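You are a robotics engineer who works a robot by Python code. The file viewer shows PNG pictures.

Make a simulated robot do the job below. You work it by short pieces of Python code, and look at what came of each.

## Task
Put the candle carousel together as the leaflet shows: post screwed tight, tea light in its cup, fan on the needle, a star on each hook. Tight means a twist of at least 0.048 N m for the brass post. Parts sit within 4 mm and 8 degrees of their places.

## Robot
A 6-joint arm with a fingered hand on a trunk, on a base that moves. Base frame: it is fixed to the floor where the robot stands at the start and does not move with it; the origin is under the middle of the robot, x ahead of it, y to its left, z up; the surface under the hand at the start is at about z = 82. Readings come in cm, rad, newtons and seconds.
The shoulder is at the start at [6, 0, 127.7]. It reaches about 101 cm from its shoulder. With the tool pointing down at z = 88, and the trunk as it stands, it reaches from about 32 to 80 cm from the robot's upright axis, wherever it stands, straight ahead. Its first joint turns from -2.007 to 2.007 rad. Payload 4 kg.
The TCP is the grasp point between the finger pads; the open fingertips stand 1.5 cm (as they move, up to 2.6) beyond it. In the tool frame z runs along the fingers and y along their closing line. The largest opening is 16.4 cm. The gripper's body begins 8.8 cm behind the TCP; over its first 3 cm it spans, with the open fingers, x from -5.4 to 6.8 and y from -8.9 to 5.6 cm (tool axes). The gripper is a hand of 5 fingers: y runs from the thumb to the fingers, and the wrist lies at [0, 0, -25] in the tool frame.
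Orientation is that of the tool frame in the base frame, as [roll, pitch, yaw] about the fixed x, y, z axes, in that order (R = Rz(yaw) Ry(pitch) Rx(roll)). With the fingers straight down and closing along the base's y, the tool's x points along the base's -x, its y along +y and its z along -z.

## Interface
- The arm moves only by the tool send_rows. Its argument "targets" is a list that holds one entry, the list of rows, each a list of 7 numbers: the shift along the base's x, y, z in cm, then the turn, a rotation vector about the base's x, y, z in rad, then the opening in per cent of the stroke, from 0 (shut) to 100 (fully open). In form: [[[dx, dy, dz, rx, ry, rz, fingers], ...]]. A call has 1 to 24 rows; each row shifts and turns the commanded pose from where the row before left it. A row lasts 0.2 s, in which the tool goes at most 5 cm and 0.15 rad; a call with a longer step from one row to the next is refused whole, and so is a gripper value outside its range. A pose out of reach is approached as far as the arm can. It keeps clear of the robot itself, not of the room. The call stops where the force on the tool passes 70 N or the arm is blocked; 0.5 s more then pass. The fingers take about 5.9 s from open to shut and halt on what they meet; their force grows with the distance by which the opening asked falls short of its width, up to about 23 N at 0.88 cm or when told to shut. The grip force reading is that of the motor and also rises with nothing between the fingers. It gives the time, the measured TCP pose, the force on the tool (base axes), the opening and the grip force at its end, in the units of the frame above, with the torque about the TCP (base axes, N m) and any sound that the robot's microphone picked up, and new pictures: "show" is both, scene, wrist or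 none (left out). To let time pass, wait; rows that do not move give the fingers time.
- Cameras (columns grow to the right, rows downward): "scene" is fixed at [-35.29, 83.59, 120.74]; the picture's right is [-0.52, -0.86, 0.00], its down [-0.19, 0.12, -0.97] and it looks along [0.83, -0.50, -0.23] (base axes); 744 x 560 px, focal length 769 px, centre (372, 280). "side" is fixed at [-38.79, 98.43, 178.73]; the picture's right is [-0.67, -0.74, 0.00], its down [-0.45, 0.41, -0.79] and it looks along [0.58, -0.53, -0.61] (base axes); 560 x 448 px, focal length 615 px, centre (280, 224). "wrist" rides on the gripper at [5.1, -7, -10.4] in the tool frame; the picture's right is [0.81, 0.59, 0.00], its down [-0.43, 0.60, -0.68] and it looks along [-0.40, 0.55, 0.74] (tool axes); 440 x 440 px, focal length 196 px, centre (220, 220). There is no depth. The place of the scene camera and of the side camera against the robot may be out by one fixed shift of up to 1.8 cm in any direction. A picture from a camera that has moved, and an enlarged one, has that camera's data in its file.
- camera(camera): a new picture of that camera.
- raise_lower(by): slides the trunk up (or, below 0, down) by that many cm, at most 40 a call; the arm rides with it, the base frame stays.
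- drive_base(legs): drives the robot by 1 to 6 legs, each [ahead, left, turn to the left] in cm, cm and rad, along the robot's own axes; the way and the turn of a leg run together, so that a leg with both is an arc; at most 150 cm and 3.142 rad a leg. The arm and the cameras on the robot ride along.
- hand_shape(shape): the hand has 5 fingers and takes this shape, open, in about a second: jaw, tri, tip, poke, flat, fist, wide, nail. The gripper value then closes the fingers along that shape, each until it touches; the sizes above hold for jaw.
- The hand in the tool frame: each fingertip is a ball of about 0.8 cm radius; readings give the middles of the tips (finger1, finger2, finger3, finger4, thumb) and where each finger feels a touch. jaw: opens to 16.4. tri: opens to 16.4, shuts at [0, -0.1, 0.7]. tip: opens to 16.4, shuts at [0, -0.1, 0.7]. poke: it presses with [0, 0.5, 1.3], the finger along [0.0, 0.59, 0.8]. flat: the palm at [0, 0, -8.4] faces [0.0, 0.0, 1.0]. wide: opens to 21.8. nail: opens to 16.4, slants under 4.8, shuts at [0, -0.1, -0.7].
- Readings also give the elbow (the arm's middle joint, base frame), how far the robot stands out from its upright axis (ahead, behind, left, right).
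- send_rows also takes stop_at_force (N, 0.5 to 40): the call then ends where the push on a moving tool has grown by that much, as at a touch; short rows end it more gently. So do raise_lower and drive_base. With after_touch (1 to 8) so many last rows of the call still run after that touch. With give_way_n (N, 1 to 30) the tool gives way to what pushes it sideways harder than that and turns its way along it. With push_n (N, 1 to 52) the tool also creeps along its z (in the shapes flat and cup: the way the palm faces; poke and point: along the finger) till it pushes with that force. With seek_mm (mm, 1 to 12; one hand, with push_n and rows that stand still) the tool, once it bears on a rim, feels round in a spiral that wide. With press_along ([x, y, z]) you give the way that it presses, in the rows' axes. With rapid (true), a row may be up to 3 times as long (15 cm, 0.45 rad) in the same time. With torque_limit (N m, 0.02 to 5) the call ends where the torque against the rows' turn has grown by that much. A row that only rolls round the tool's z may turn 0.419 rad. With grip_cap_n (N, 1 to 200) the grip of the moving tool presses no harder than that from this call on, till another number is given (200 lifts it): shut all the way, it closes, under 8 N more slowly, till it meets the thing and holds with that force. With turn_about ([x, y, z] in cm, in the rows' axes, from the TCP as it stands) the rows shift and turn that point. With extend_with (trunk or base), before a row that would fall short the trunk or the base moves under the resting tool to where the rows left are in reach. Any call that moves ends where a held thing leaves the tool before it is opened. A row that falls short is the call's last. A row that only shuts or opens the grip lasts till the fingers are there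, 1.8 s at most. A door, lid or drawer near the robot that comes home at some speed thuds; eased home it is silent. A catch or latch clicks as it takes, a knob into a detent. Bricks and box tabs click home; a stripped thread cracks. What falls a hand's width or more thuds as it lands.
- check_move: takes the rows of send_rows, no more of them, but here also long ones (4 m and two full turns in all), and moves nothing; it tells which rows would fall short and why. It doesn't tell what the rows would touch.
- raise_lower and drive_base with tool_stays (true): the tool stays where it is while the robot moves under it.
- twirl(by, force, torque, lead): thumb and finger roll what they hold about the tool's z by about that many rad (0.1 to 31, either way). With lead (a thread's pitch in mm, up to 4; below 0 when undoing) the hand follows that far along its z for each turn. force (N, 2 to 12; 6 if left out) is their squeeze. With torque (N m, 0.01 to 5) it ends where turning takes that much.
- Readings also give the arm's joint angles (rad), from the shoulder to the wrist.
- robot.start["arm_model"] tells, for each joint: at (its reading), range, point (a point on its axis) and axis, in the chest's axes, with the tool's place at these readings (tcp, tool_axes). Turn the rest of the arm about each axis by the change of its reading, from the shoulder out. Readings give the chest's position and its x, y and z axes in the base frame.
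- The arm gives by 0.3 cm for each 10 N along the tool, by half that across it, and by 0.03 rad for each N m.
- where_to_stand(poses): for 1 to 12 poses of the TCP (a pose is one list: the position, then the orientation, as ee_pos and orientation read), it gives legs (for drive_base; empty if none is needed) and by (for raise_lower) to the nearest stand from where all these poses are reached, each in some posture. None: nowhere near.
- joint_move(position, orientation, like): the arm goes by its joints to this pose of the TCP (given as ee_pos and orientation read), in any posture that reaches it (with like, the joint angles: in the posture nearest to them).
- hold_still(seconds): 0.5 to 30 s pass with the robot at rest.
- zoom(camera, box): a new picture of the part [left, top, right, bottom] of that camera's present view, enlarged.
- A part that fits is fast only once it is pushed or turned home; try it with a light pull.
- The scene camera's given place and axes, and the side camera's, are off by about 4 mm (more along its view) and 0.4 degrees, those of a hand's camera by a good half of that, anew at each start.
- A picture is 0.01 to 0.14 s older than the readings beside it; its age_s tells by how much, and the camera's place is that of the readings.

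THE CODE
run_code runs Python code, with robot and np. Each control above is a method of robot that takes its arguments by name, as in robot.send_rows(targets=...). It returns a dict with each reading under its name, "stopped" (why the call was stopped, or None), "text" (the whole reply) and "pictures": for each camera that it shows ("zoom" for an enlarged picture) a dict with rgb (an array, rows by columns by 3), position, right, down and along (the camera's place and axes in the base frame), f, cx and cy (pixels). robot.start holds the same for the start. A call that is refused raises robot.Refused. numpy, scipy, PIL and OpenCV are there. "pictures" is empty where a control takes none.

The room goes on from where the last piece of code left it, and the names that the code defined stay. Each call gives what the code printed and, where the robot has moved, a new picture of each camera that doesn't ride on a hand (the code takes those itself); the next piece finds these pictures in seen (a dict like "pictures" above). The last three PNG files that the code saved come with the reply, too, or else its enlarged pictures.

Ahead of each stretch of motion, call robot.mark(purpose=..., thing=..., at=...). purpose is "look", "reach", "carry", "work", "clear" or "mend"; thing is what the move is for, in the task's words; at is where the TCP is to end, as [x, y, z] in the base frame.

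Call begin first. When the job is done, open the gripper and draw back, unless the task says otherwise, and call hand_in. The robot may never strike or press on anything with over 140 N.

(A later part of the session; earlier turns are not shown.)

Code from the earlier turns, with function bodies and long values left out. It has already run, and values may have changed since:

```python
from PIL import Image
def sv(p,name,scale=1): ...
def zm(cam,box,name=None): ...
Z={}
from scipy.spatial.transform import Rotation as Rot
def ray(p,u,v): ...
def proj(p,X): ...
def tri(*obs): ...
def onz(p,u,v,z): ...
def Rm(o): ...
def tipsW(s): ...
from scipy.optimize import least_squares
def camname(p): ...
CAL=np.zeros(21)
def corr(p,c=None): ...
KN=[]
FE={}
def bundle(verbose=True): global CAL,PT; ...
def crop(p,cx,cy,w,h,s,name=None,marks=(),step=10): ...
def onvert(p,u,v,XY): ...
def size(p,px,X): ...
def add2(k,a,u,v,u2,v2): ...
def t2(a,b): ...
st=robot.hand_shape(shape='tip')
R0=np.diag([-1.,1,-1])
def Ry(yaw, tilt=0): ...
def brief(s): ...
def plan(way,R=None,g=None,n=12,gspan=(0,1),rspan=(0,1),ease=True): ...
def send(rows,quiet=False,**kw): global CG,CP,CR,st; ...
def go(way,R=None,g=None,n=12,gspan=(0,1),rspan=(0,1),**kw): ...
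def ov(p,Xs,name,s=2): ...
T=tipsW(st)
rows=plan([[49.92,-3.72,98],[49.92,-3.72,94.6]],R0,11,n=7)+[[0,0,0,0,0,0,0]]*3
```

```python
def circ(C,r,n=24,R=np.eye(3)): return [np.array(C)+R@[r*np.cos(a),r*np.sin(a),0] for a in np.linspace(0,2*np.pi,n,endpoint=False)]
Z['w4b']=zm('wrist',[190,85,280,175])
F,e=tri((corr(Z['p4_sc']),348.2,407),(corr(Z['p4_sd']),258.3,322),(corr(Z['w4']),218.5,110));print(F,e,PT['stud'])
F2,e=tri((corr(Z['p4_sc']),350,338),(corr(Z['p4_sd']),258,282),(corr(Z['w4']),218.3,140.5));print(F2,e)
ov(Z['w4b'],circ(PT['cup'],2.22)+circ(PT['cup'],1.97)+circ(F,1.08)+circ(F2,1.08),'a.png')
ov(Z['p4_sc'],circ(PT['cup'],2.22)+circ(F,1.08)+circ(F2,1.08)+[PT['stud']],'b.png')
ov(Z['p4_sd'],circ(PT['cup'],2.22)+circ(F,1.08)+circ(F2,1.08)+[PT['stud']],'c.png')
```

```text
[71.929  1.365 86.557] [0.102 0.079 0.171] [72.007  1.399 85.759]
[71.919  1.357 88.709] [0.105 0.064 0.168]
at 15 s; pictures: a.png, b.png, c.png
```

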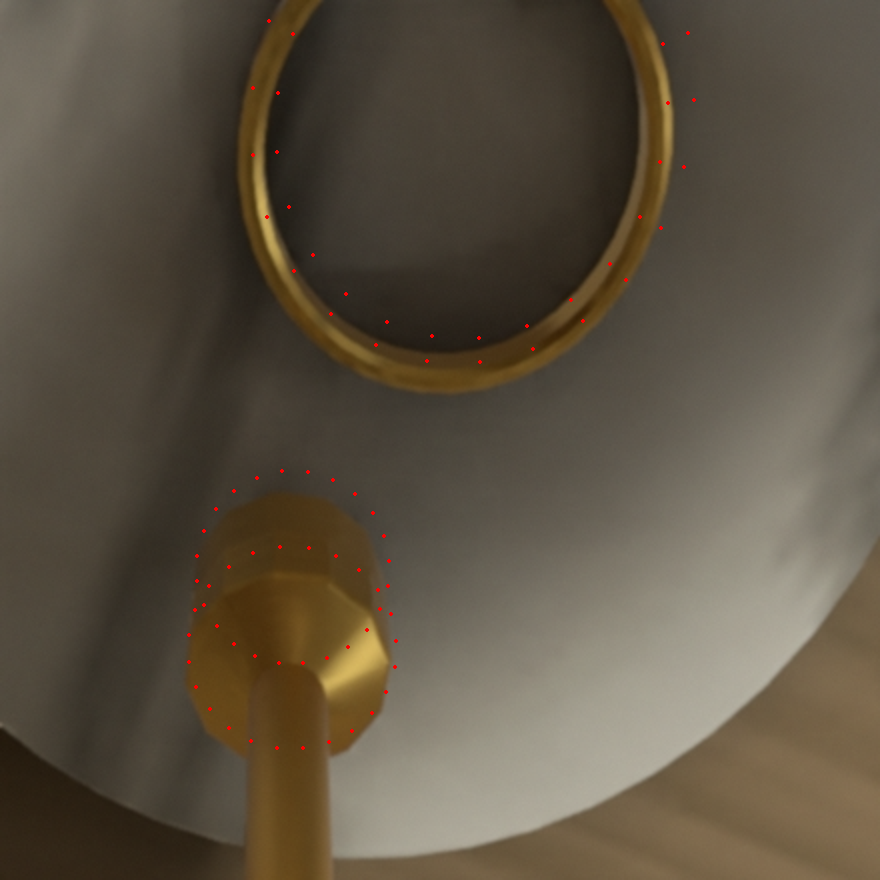

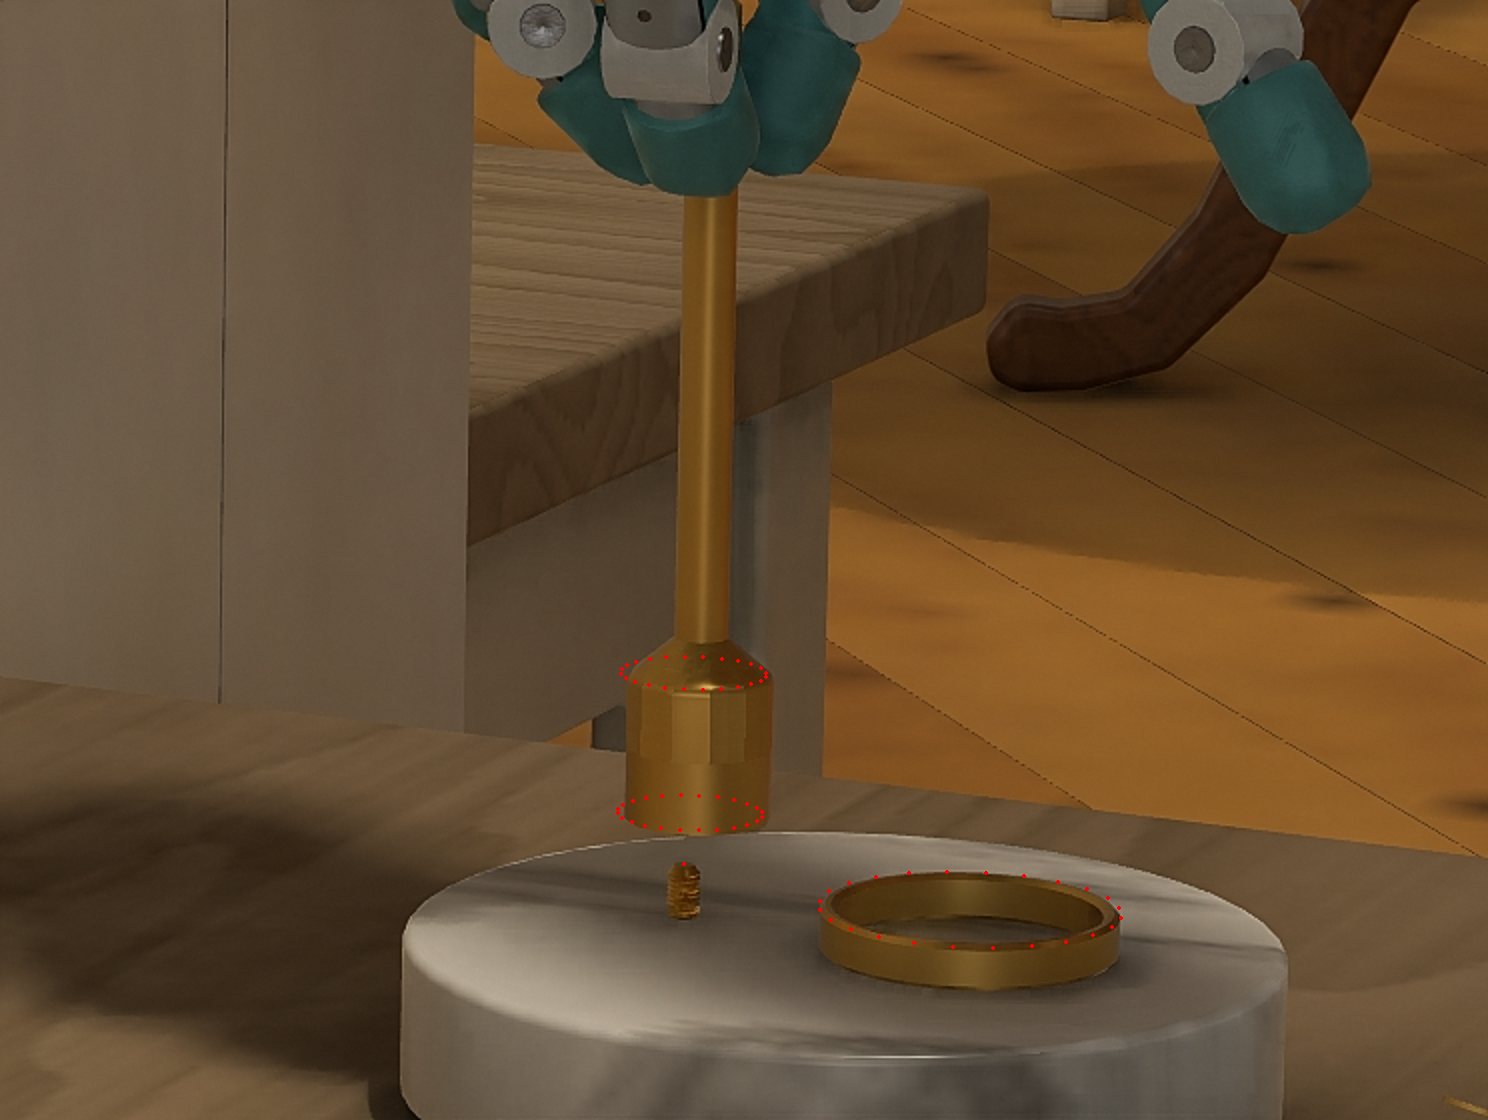

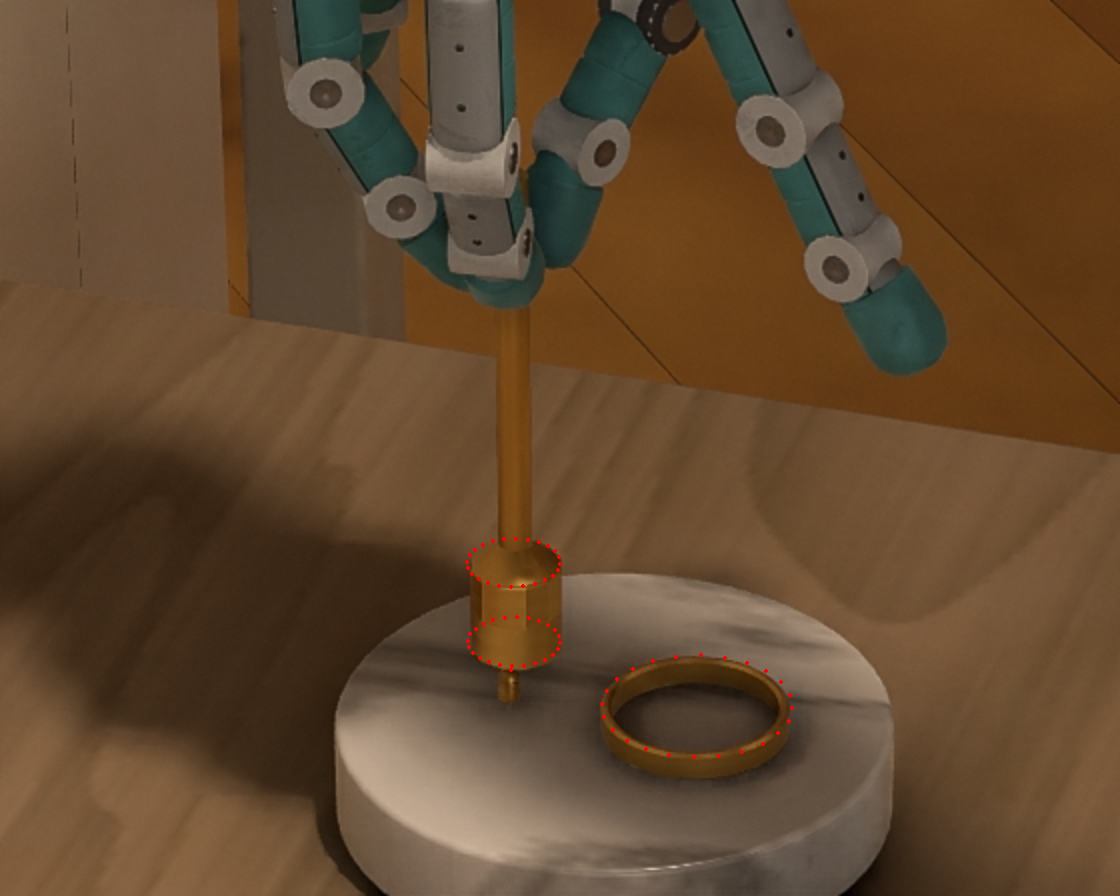

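```python
NU={}
def key(p): return tuple(np.round(p['position'],2))
def corr(p,c=None,nu=None):
    c=CAL if c is None else c; nu=NU if nu is None else nu
    n=camname(p); A=np.stack([p['right'],p['down'],p['along']],1).astype(float)
    U,_,Vt=np.linalg.svd(A);A=U@Vt
    i={'scene':3,'side':9,'wrist':15}[n]
    pos=np.array(p['position'],float)+A@c[i:i+3]+(c[:3] if n!='wrist' else 0)
    A=A@Rot.from_rotvec(c[i+3:i+6]).as_matrix()
    if n=='wrist' and key(p) in nu:
        v=nu[key(p)];pos=pos+v[:3];A=Rot.from_rotvec(v[3:]).as_matrix()@A
    q=dict(p);q.update(position=pos,right=A[:,0],down=A[:,1],along=A[:,2]);return q
def bundle(show=()):
    global CAL,PT,NU
    names=list(FE)
    ks=sorted({key(o[0]) for k in names for o in FE[k] if camname(o[0])=='wrist'})
    X0=np.concatenate([tri(*[(corr(p),u,v) for p,u,v,s in FE[k]])[0] for k in names])
    sig=np.array([1.0]*3+([0.25,0.25,0.45]+[0.005]*3)*2+[0.18,0.18,0.3]+[0.003]*3+([0.07]*3+[0.002]*3)*len(ks));m=len(sig)
    def res(x):
        c=x[:21];nu={k:x[21+6*j:27+6*j] for j,k in enumerate(ks)};r=[x[:m]/sig];cache={}
        def cc(p):
            if id(p) not in cache: cache[id(p)]=corr(p,c,nu)
            return cache[id(p)]
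        for p,u,v,X,s in KN:
            q=corr(p,c,{}) if camname(p)=='wrist' else cc(p);d=(X-q['position'])@q['along'];r.append((proj(q,X)-[u,v])*d/q['f']/s)
        for j,k in enumerate(names):
            X=x[m+3*j:m+3+3*j]
            for p,u,v,s in FE[k]: r.append((proj(cc(p),X)-[u,v])/s)
        return np.concatenate(r)
    o=least_squares(res,np.concatenate([CAL]+[NU.get(k,np.zeros(6)) for k in ks]+[X0]),loss='soft_l1',f_scale=2,x_scale='jac',max_nfev=15)
    CAL=o.x[:21];NU={k:o.x[21+6*j:27+6*j] for j,k in enumerate(ks)};PT={k:o.x[m+3*j:m+3+3*j] for j,k in enumerate(names)}
    print('cal',CAL,'rms',np.sqrt(np.mean(o.fun**2)));
    for k in NU: print(np.array(k),NU[k])
    for k in show: print(k,PT[k],[np.round(proj(corr(p),PT[k])-[u,v],1).tolist() for p,u,v,s in FE[k]])
uv=proj(corr(Z['w4b']),PT['cup'])+[-9,13.5]
FE['cup'].append((Z['w4b'],*uv,2));FE['cup'].append((Z['p4_sd'],347.7,353.3,1))
FE['studb']=[(Z['p4_sc'],341.7,457.5,1),(Z['p4_sd'],254.5,349,1),(Z['w0'],88.5,330.5,1)]
FE['stud'].append((Z['p4_sd'],254.3,334,1.2))
FE['foot4']=[(Z['p4_sc'],348.2,408.5,1),(Z['p4_sd'],258.5,322.3,1),(Z['w4b'],145,295,2)]
FE['foot4t']=[(Z['p4_sc'],350,338,1),(Z['p4_sd'],258,282,1),(Z['w4b'],144,337,2)]
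bundle(['stud','studb','cup','foot4','foot4t','tea','hubtop','needle'])
```

```text
cal [ 0.042  0.01  -0.601  0.147 -0.092 -0.257 -0.001 -0.004  0.006 -0.159
  0.098  0.378  0.003 -0.005  0.005  0.255 -0.039  0.367 -0.003 -0.003
  0.002] rms 0.5101752471546335
[ 44.77 -11.15 110.91] [ 0.05   0.025  0.002  0.001 -0.001 -0.001]
[ 46.36 -14.38 130.89] [ 0.018 -0.009  0.012  0.    -0.002 -0.   ]
[ 66.89  -5.74 108.28] [-0.089 -0.046 -0.049 -0.001  0.002  0.   ]
stud [72.132  1.443 85.788] [[-0.1, -0.4], [-0.0, 0.4], [-0.5, 0.4], [0.4, 0.5]]
studb [72.143  1.439 84.983] [[-0.4, -0.1], [0.4, -0.1], [0.1, -1.0]]
cup [68.18  -0.871 85.597] [[0.8, 1.3], [0.5, -0.2], [-0.6, 1.9], [0.3, 0.9], [0.4, -0.3]]
foot4 [71.9    1.407 86.552] [[-0.2, -0.1], [-0.2, -0.0], [0.2, -1.0]]
foot4t [71.903  1.395 88.729] [[-0.4, -0.3], [-0.2, 0.1], [0.1, -1.6]]
tea [ 58.974 -12.723  83.692] [[0.1, 0.3], [-0.4, -1.5], [-0.3, 0.6], [0.7, -1.0]]
hubtop [44.719  5.387 89.674] [[0.7, 0.2], [-0.4, 0.2], [-0.1, 0.0], [-0.2, 0.8]]
needle [49.941 -3.679 97.702] [[0.1, 0.1], [-0.8, -0.4], [0.1, -0.4], [0.2, 0.3]]
at 15 s; pictures: none, as the robot has not moved
```

```python
rows=[[0.14,0.02,-0.2,0,0,0,0],[0.10,0.02,-0.2,0,0,0,0]]+[[0,0,-0.12,0,0,0,0]]*10
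send(rows,stop_at_force=3)
Z['p5_sc']=zm('scene',[400,225,524,318],'a.png')
Z['p5_sd']=zm('side',[230,110,323,185]);sv(Z['p5_sd'],'b.png',2)
Z['w5']=zm('wrist',[160,115,280,235]);sv(Z['w5'],'c.png',2)
```

```text
{'stopped': "stopped in row 12: the force on the tool changed by as much as was asked; the commanded pose now lies on the row's line, as far along as the tool got", 'time_s': 18.1, 'ee_pos': [72.15, 1.18, 96.43], 'orientation': [-3.14, 0.005, -3.14], 'contact_force': [2.0, -1.6, 1.1], 'wrist_torque': [-0.04, -0.04, 0.0], 'opening': 0.21, 'grip_force': 10.1, 'fingertips': [[9.37, -3.02, 0.44], [0.45, 0.87, 0.68], [-0.65, 0.83, 0.73], [-9.4, -2.99, 0.35], [0.04, -0.9, 0.67]], 'joint angles': [-0.017, 0.991, 0.0, 1.251, 0.0, 0.892, -1.552]}
  > touch: [-, [0.08, 0.45, 0.73], [-0.3, 0.4, 0.69], -, [-0.16, -0.3, 0.76]]
  > joints allow a turn about the tool's z of: [4.538, -1.396]
  > stopped in row 12: the force on the tool changed by as much as was asked; the commanded pose now lies on the row's line, as far along as the tool got
cmd [72.15  1.18 96.43] err [0. 0. 0.] [-0.002 -0.005  0.002]
at 18 s; pictures: scene, side, a.png, b.png, c.png
```

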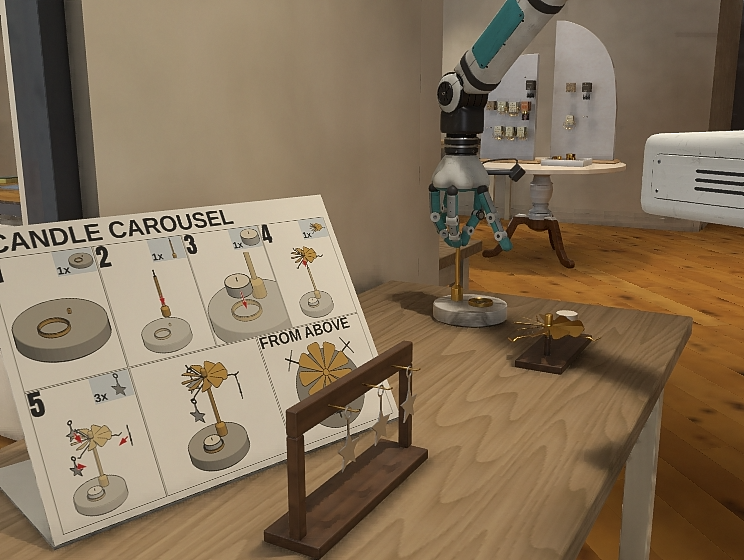

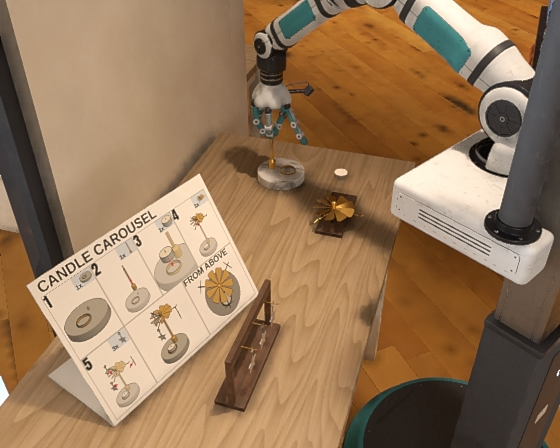

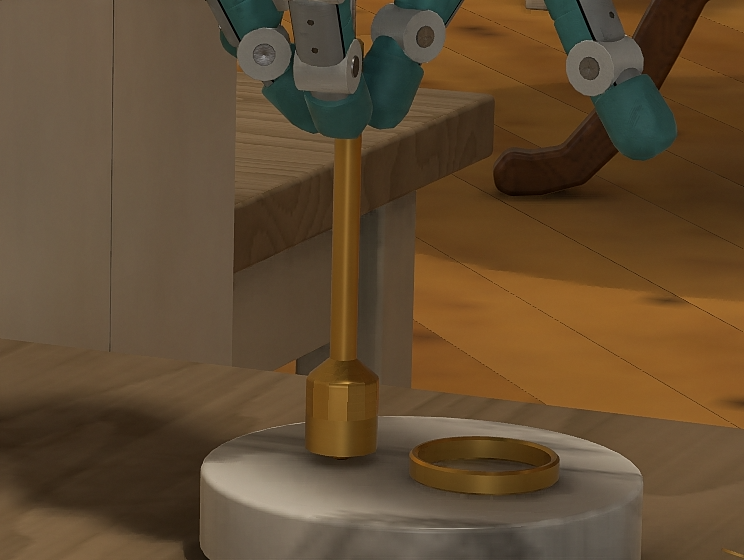

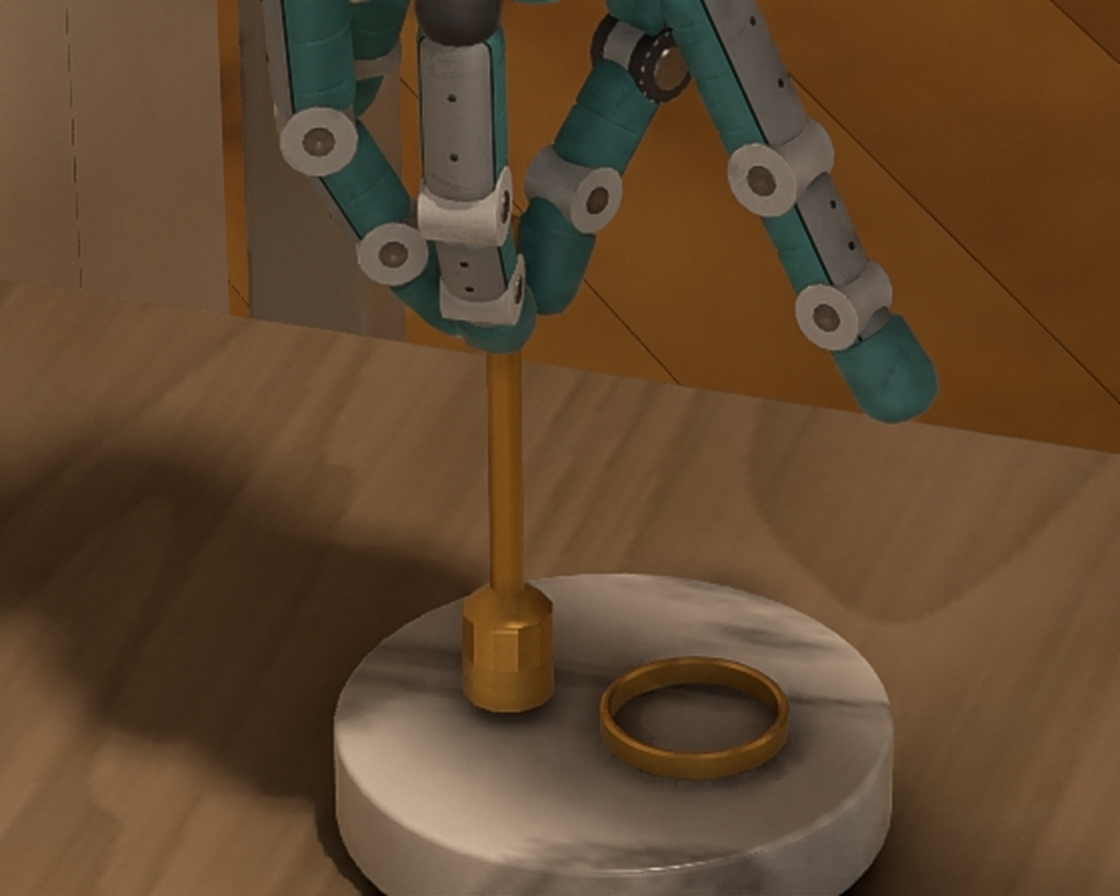

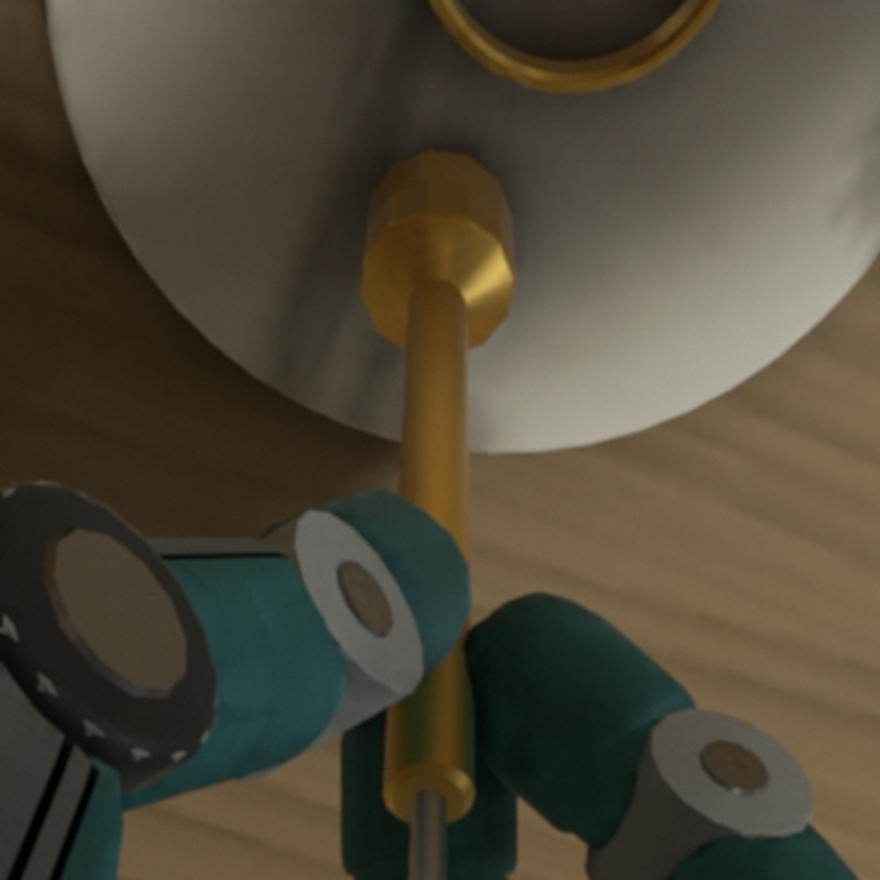

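```python
robot.mark(purpose='work',thing='brass post',at=[72.15,1.18,96.15])
st=robot.twirl(by=25,force=8,torque=0.065,lead=1.0);brief(st)
Z['p6_sc']=zm('scene',[400,225,524,318],'a.png')
Z['p6_sd']=zm('side',[230,110,323,185]);sv(Z['p6_sd'],'b.png',2)
Z['w6']=zm('wrist',[160,115,280,235]);sv(Z['w6'],'c.png',2)
```

```text
{'stopped': None, 'time_s': 77.1, 'ee_pos': [72.08, 1.37, 96.14], 'orientation': [3.129, 0.008, -1.068], 'contact_force': [1.7, 0.4, 1.1], 'wrist_torque': [0.02, 0.01, -0.02], 'opening': 0.83, 'grip_force': 0.0, 'fingertips': [[8.9, -2.9, 0.5], [0.67, 0.82, 0.58], [-0.63, 0.96, 0.55], [-8.98, -2.89, 0.47], [-0.03, -1.3, 0.54]], 'joint angles': [-0.017, 1.011, 0.0, 1.222, 0.002, 0.92, 2.655]}
  > mean force: [1.44, 0.1, 0.26]
  > touch: [-, [0.19, 0.52, 0.57], -, -, [0.14, -0.55, 0.63]]
  > fingers rolled: 23.038
  > strokes: 8
at 77 s; pictures: scene, side, a.png, b.png, c.png
```

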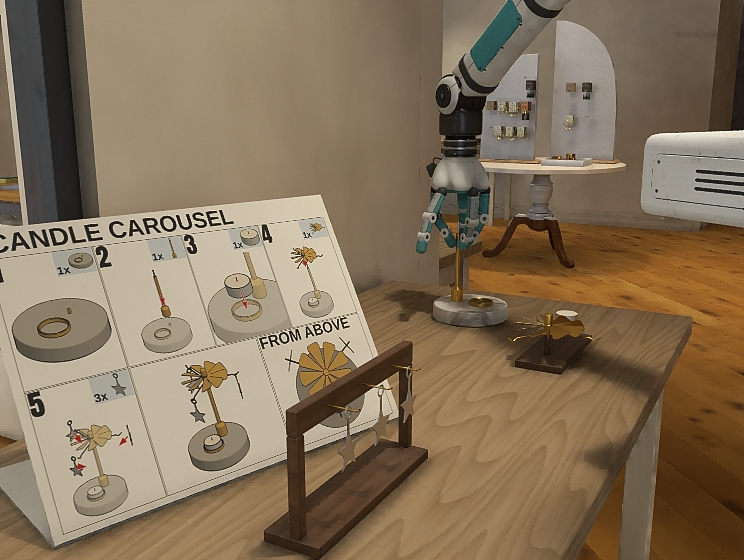

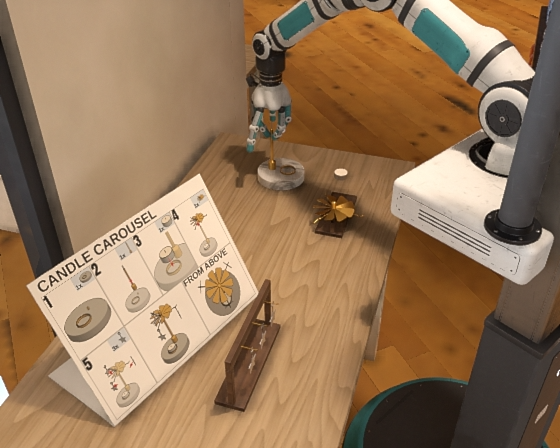

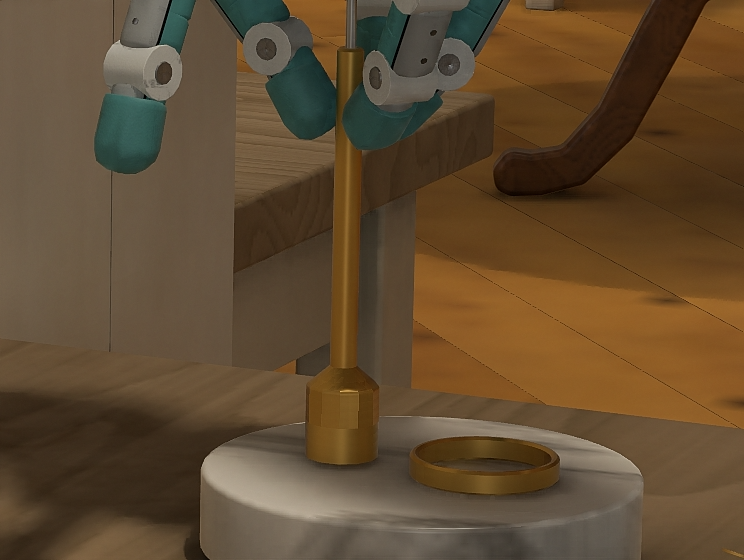

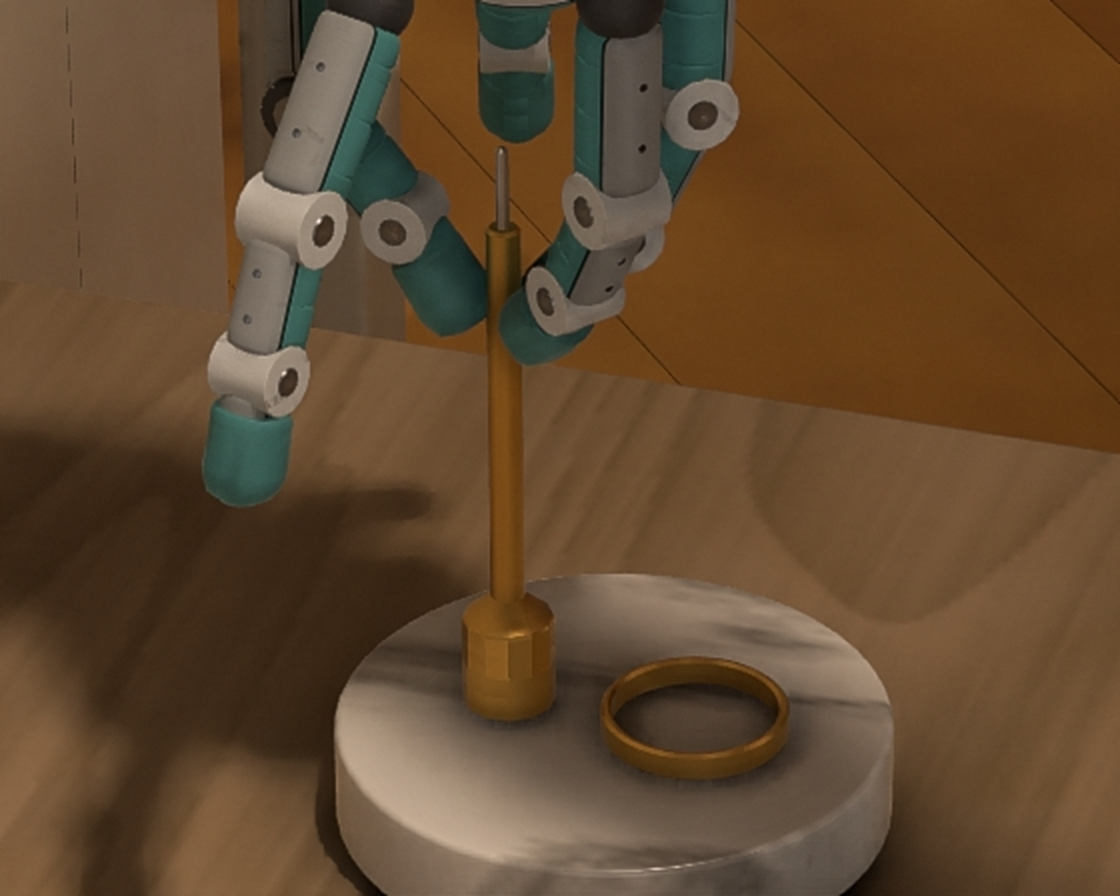

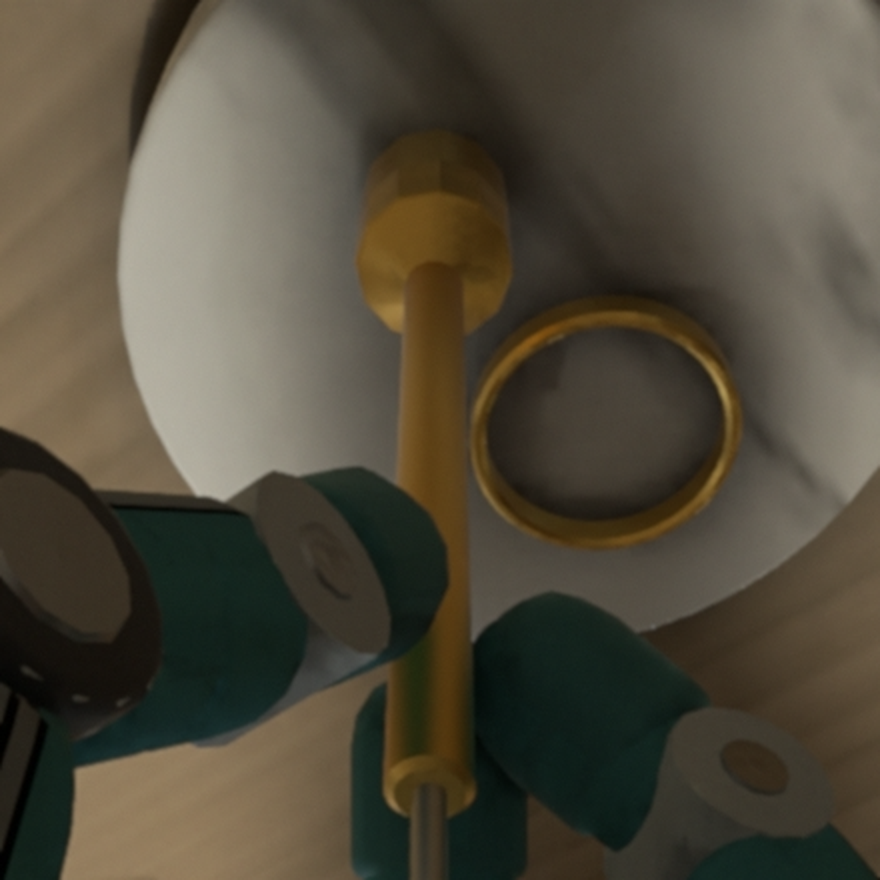

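```python
print(st['text'])
ims=[crop(Z[k],342,425,100,100,5) for k in ['p4_sc','p5_sc','p6_sc']]
def hcat(ims,name):
    W=sum(i.width for i in ims);o=Image.new('RGB',(W,max(i.height for i in ims)));x=0
    for i in ims:o.paste(i,(x,0));x+=i.width
    o.save(name)
hcat(ims,'a.png')
```

```text
time_s: 77.1
ee_pos: [72.08, 1.37, 96.14]
orientation: [3.129, 0.008, -1.068]
contact_force: [1.7, 0.4, 1.1]
mean force: [1.44, 0.1, 0.26]
wrist_torque: [0.02, 0.01, -0.02]
opening: 0.83
grip_force: 0.0
shape: tip
fingertips: [[8.9, -2.9, 0.5], [0.67, 0.82, 0.58], [-0.63, 0.96, 0.55], [-8.98, -2.89, 0.47], [-0.03, -1.3, 0.54]]
touch: [-, [0.19, 0.52, 0.57], -, -, [0.14, -0.55, 0.63]]
joint angles: [-0.017, 1.011, 0.0, 1.222, 0.002, 0.92, 2.655]
elbow: [37.99, 0.54, 143.34]
trunk travel left (down, up): [-80.5, 18.5]
robot x, y, heading: [0.02, 0.09, 0.003]
stands out: [83.9, 30.8, 30.8, 30.8]
chest position: [0.43, 0.06, 127.58]
chest axes: [[1.0, 0.0, -0.0023], [0.0, 1.0, -0.0009], [0.0023, 0.0009, 1.0]]
fingers rolled: 23.038
strokes: 8
at 77 s; pictures: a.png
```

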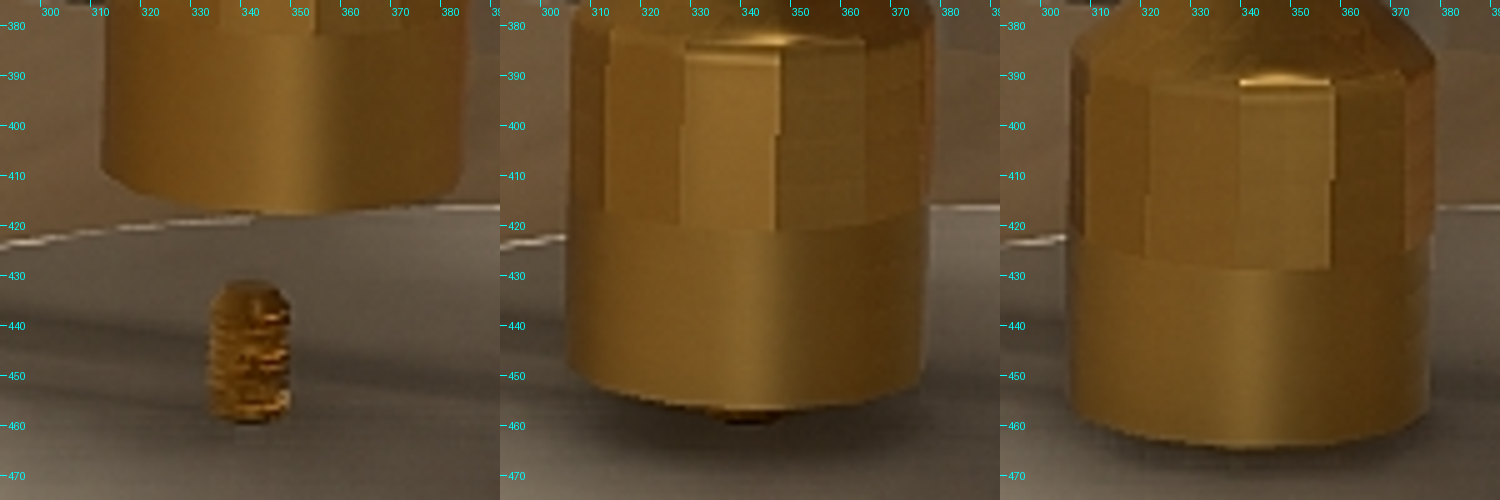

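```python
robot.mark(purpose='work',thing='brass post',at=[72.08,1.37,96.05])
st=robot.twirl(by=10,force=12,torque=0.065,lead=0.8);brief(st)
Z['p7_sc']=zm('scene',[400,225,524,318],'a.png')
hcat([crop(Z[k],342,425,100,100,5) for k in ['p4_sc','p6_sc','p7_sc']],'b.png')
```

```text
{'stopped': 'the grip shut on nothing', 'time_s': 127.7, 'ee_pos': [72.39, 1.1, 95.68], 'orientation': [-3.134, -0.004, 2.055], 'contact_force': [0.8, -2.4, 0.8], 'wrist_torque': [-0.01, -0.03, 0.03], 'opening': 0.0, 'grip_force': 11.6, 'fingertips': [[9.56, -3.02, 0.22], [0.58, 0.5, 0.59], [-0.58, 0.52, 0.71], [-9.59, -3.12, 0.19], [-0.1, -0.37, 0.56]], 'joint angles': [-0.016, 1.023, 0.0, 1.21, -0.002, 0.915, -0.468]}
  > mean force: [0.87, -2.14, 0.11]
  > fingers rolled: 9.425
  > strokes: 6
  > stopped: the grip shut on nothing
at 128 s; pictures: scene, side, a.png, b.png
```

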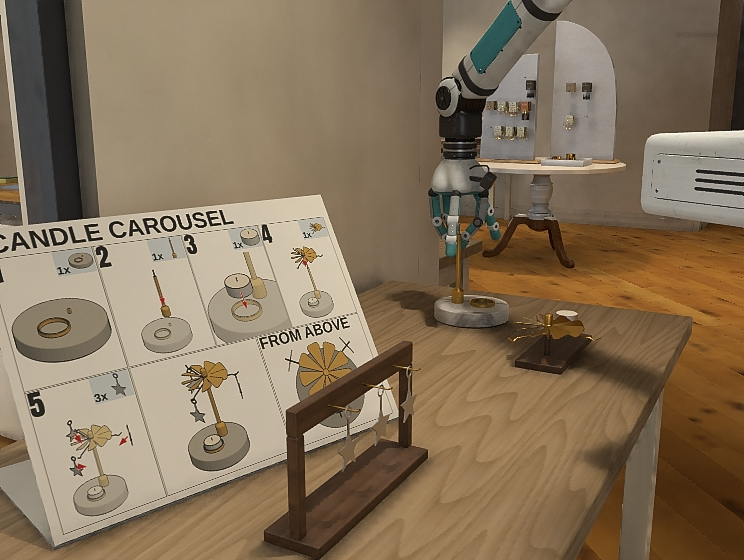

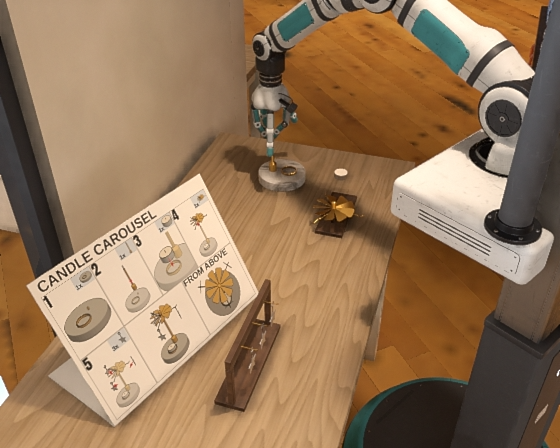

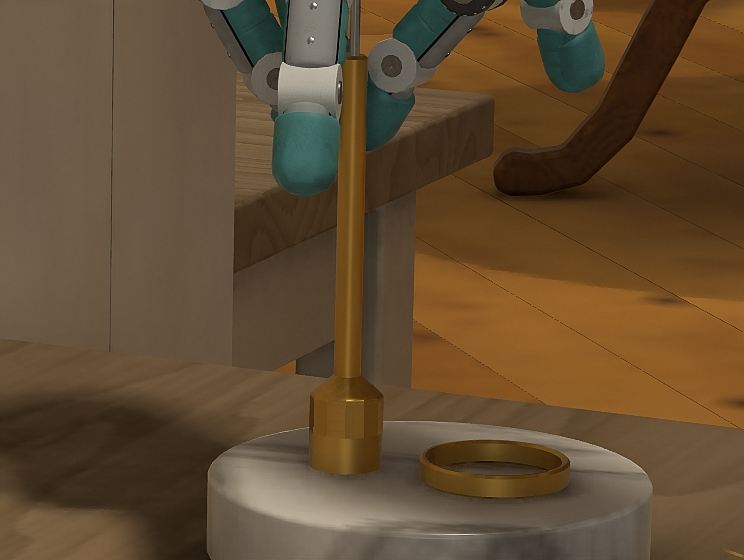

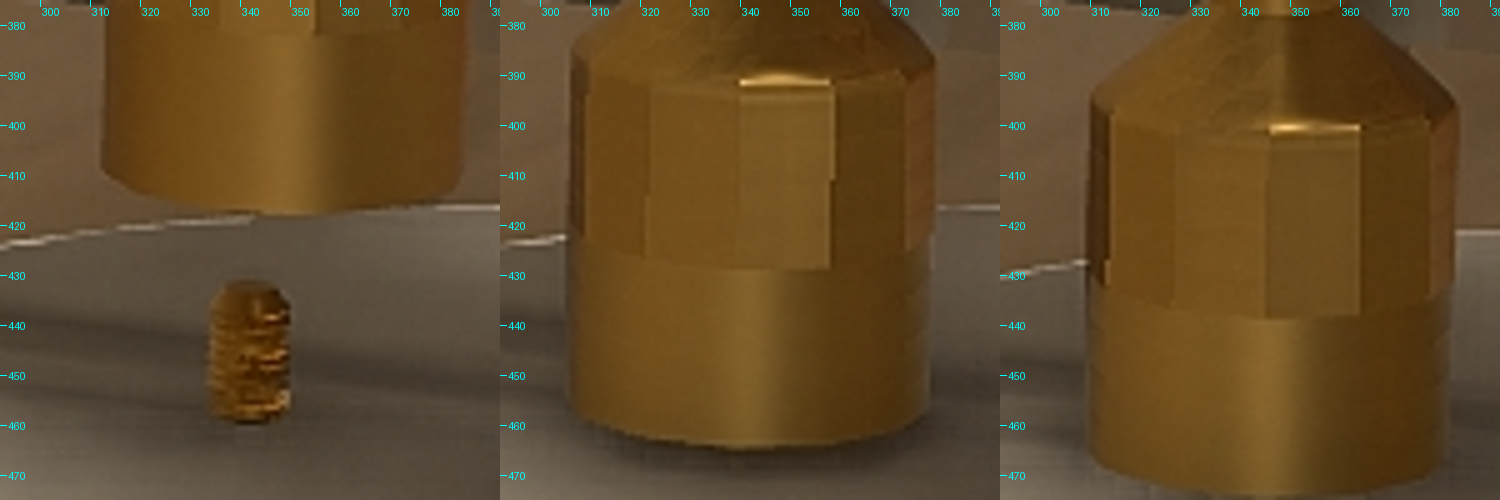

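```python
ST7=st
Z['p7_sd']=zm('side',[230,115,323,190]);sv(Z['p7_sd'],'a.png',2)
Z['w7']=zm('wrist',[140,110,310,280]);sv(Z['w7'],'b.png',2)
Z['w7f']=robot.camera(camera='wrist')['pictures']['wrist'];sv(Z['w7f'],'c.png',2)
```

```text
at 128 s; pictures: a.png, b.png, c.png
```

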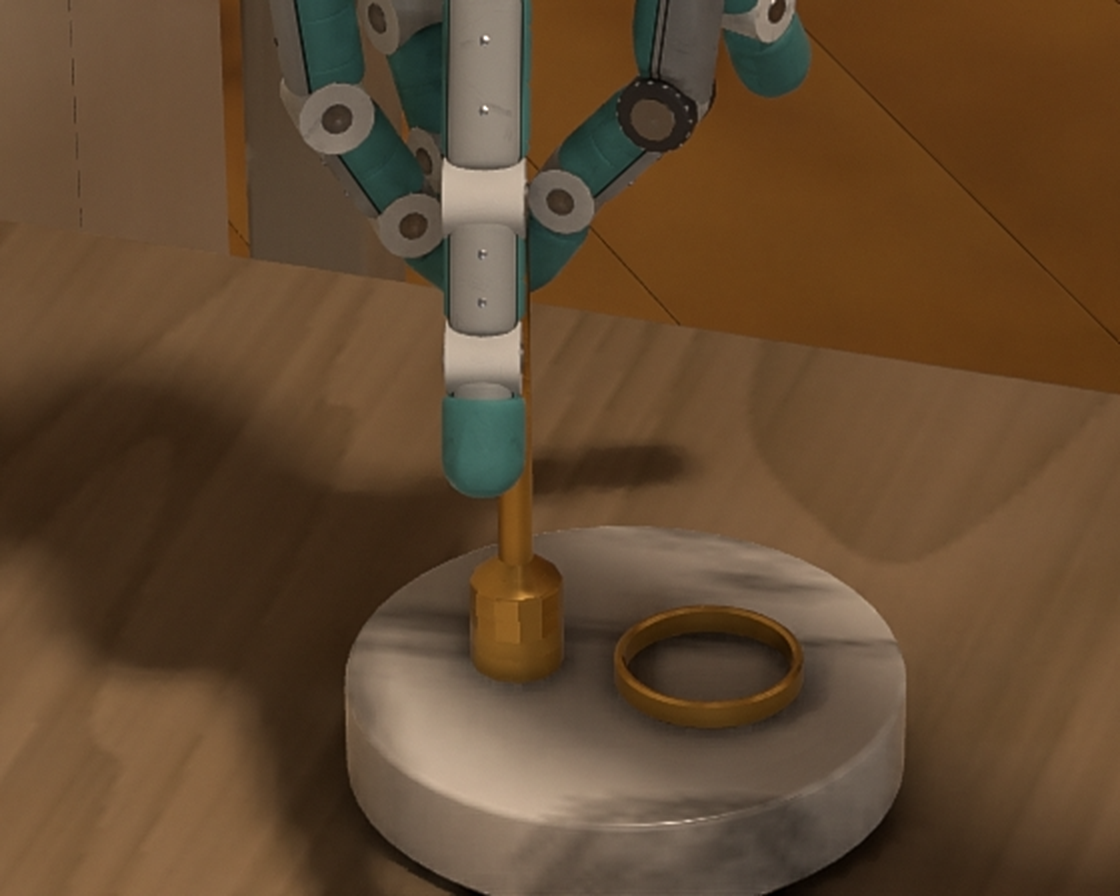

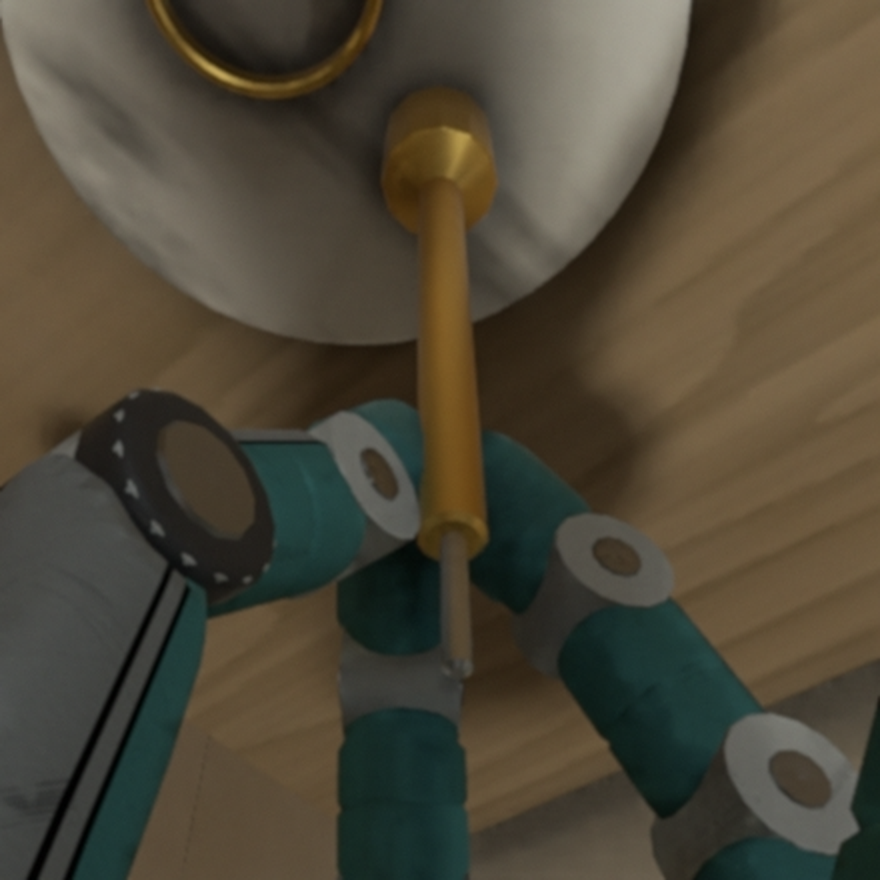

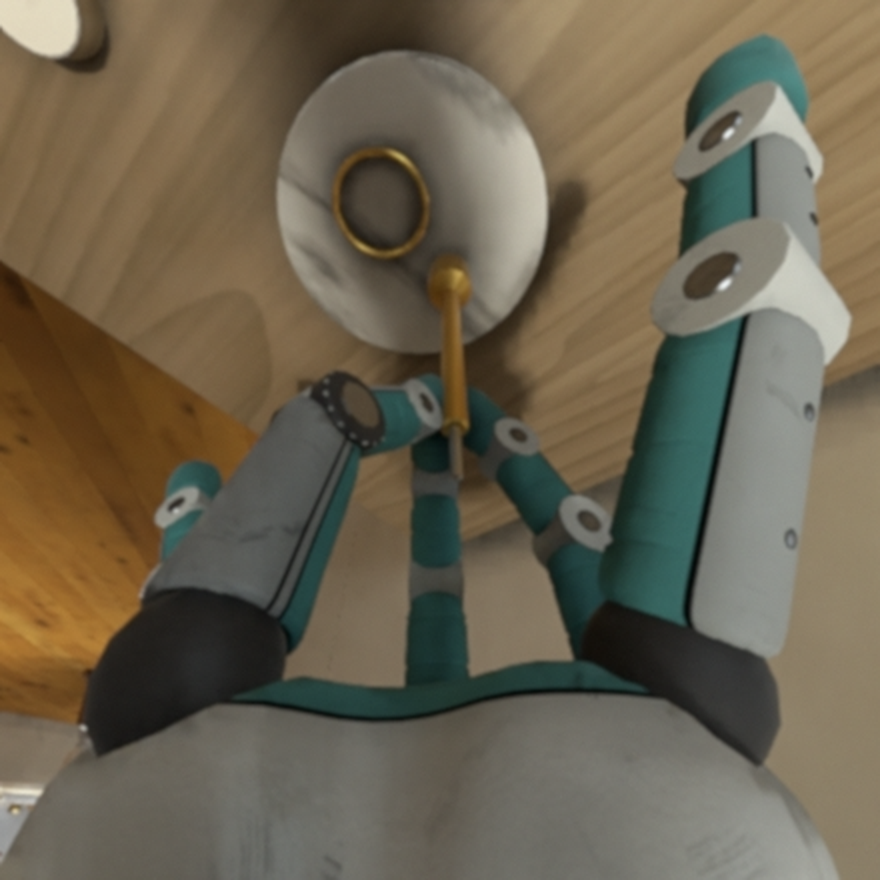

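```python
Z['p7b_sc']=zm('scene',[400,200,524,293],'a.png')
FE['top7']=[(Z['p7_sc'],355.3,57.5,1),(Z['w7'],226.7,269.5,1.5)]
FE['foot7t']=[(Z['p7_sc'],346.5,394.5,1),(Z['p7_sd'],258.3,290,1),(Z['w7'],219.7,91,1.5)]
FE['cup7']=[(Z['p7_sc'],495.5,458.5,1),(Z['p7_sd'],354.7,328,1),(Z['w7f'],190.7,102.5,0.7)]
FE['cup'].append((Z['w6'],303,217,2.5))
FE['foot6t']=[(Z['p6_sc'],342.5,385,1),(Z['p6_sd'],254,308.5,1),(Z['w6'],217.7,133,1.5)]
FE['top6']=[(Z['p6_sc'],350.7,50,1),(Z['p6_sd'],251.3,114.5,1),(Z['w6'],214.7,393.5,2)]
bundle(['top7','foot7t','cup7','top6','foot6t','cup','studb'])
def toTool(X,s): return Rm(s['orientation']).T@(np.array(X)-s['ee_pos'])
print(toTool(PT['top7'],st),toTool(PT['foot7t'],st))
r=robot.camera(camera='wrist');print(r.keys(),r['text'])
```

```text
cal [ 0.127  0.119 -0.825  0.155 -0.142 -0.2    0.    -0.003  0.006 -0.17
  0.162  0.423  0.005 -0.004  0.006  0.222 -0.073  0.336 -0.003 -0.005
  0.001] rms 0.5372539558736699
[ 44.77 -11.15 110.91] [ 0.077  0.017 -0.002  0.001 -0.001 -0.002]
[ 46.36 -14.38 130.89] [ 0.021 -0.005  0.017  0.    -0.002 -0.001]
[ 64.07   2.22 106.31] [-0.097 -0.019 -0.056  0.     0.001 -0.   ]
[ 66.89  -5.74 108.28] [-0.04  -0.082 -0.052 -0.001  0.001 -0.   ]
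[ 80.94   0.08 106.51] [ 0.021  0.136 -0.005  0.001 -0.    -0.001]
top7 [71.51   1.665 97.322] [[-0.6, -0.3], [-0.9, -0.8]]
foot7t [71.539  1.686 87.106] [[0.4, 0.4], [-0.1, -0.8], [1.1, 0.1]]
cup7 [67.795 -0.98  85.589] [[-0.2, 0.3], [0.1, -0.6], [-0.1, -0.2]]
top6 [72.24   1.259 97.398] [[-0.0, -0.1], [0.3, 0.0], [-0.3, -0.3]]
foot6t [72.261  1.29  87.21 ] [[0.4, 0.1], [0.2, -0.3], [-1.0, -0.4]]
cup [68.292 -1.003 85.58 ] [[0.7, 1.4], [0.4, -0.1], [-0.8, 1.7], [-0.3, 0.9], [0.2, -0.2], [0.2, 2.0]]
studb [72.252  1.305 84.974] [[-0.4, -0.2], [0.3, 0.1], [0.0, -1.1]]
[ 0.917 -0.528 -1.634] [ 0.881 -0.415  8.58 ]
dict_keys(['stopped', 'text', 'taken', 'pictures']) taken
at 128 s; pictures: a.png
```

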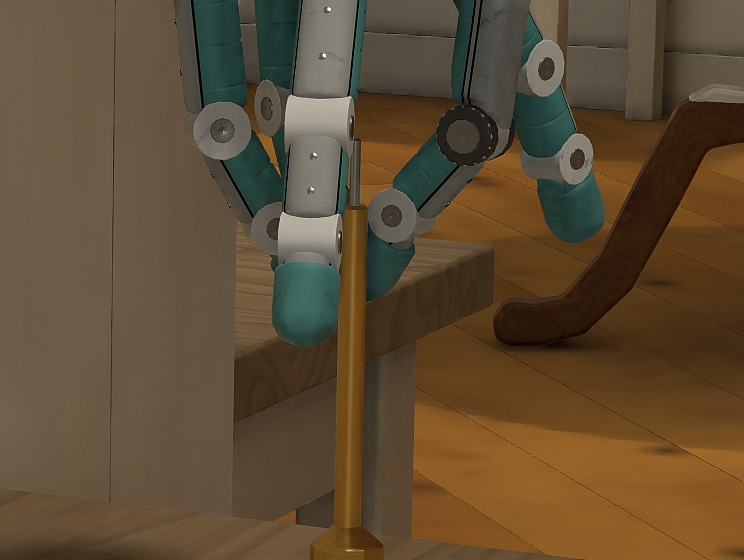

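```python
robot.mark(purpose='mend',thing='brass post',at=[71.55,1.68,93.0])
st=robot.hand_shape(shape='jaw');brief(st)
CP=np.array(st['ee_pos']);CR=Rm(st['orientation']);CG=100.
go([[71.55,1.68,95.0],[71.55,1.68,93.0]],Ry(-20),12,n=24)
Z['p8_sc']=zm('scene',[400,225,524,318],'a.png')
Z['p8_sd']=zm('side',[230,115,323,190]);sv(Z['p8_sd'],'b.png',2)
Z['w8']=zm('wrist',[130,130,310,310]);ov(Z['w8'],[PT['top7'],PT['foot7t']],'c.png');ST8=st
Z['palm8']=zm('scene',[400,150,524,243])
```

```text
{'stopped': None, 'time_s': 128.6, 'ee_pos': [72.45, 1.13, 95.8], 'orientation': [-3.134, -0.004, 2.055], 'contact_force': [0.8, 0.7, -0.3], 'wrist_torque': [0.0, -0.01, 0.01], 'opening': 15.52, 'grip_force': 0.0, 'fingertips': [[8.58, -2.82, 0.57], [5.14, 7.0, 0.83], [-5.11, 6.96, 0.93], [-8.64, -2.81, 0.6], [0.01, -8.53, 0.86]], 'joint angles': [-0.016, 1.023, 0.0, 1.21, 0.0, 0.916, -0.468]}
{'stopped': None, 'time_s': 134.0, 'ee_pos': [71.62, 1.54, 92.96], 'orientation': [3.14, -0.002, 2.797], 'contact_force': [0.4, 0.6, 0.3], 'wrist_torque': [-0.04, 0.02, -0.02], 'opening': 2.24, 'grip_force': 0.1, 'fingertips': [[1.67, -0.47, 0.61], [1.2, 1.54, 0.58], [-1.22, 1.57, 0.57], [-1.73, -0.57, 0.59], [-0.01, -1.77, 0.64]], 'joint angles': [-0.024, 1.049, 0.0, 1.243, 0.002, 0.848, -1.203]}
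  > joints allow a turn about the tool's z of: [4.189, -1.745]
cmd [71.55  1.68 93.  ] err [ 0.07 -0.14 -0.04] [0.002 0.001 0.004]
at 134 s; pictures: scene, side, a.png, b.png, c.png
```

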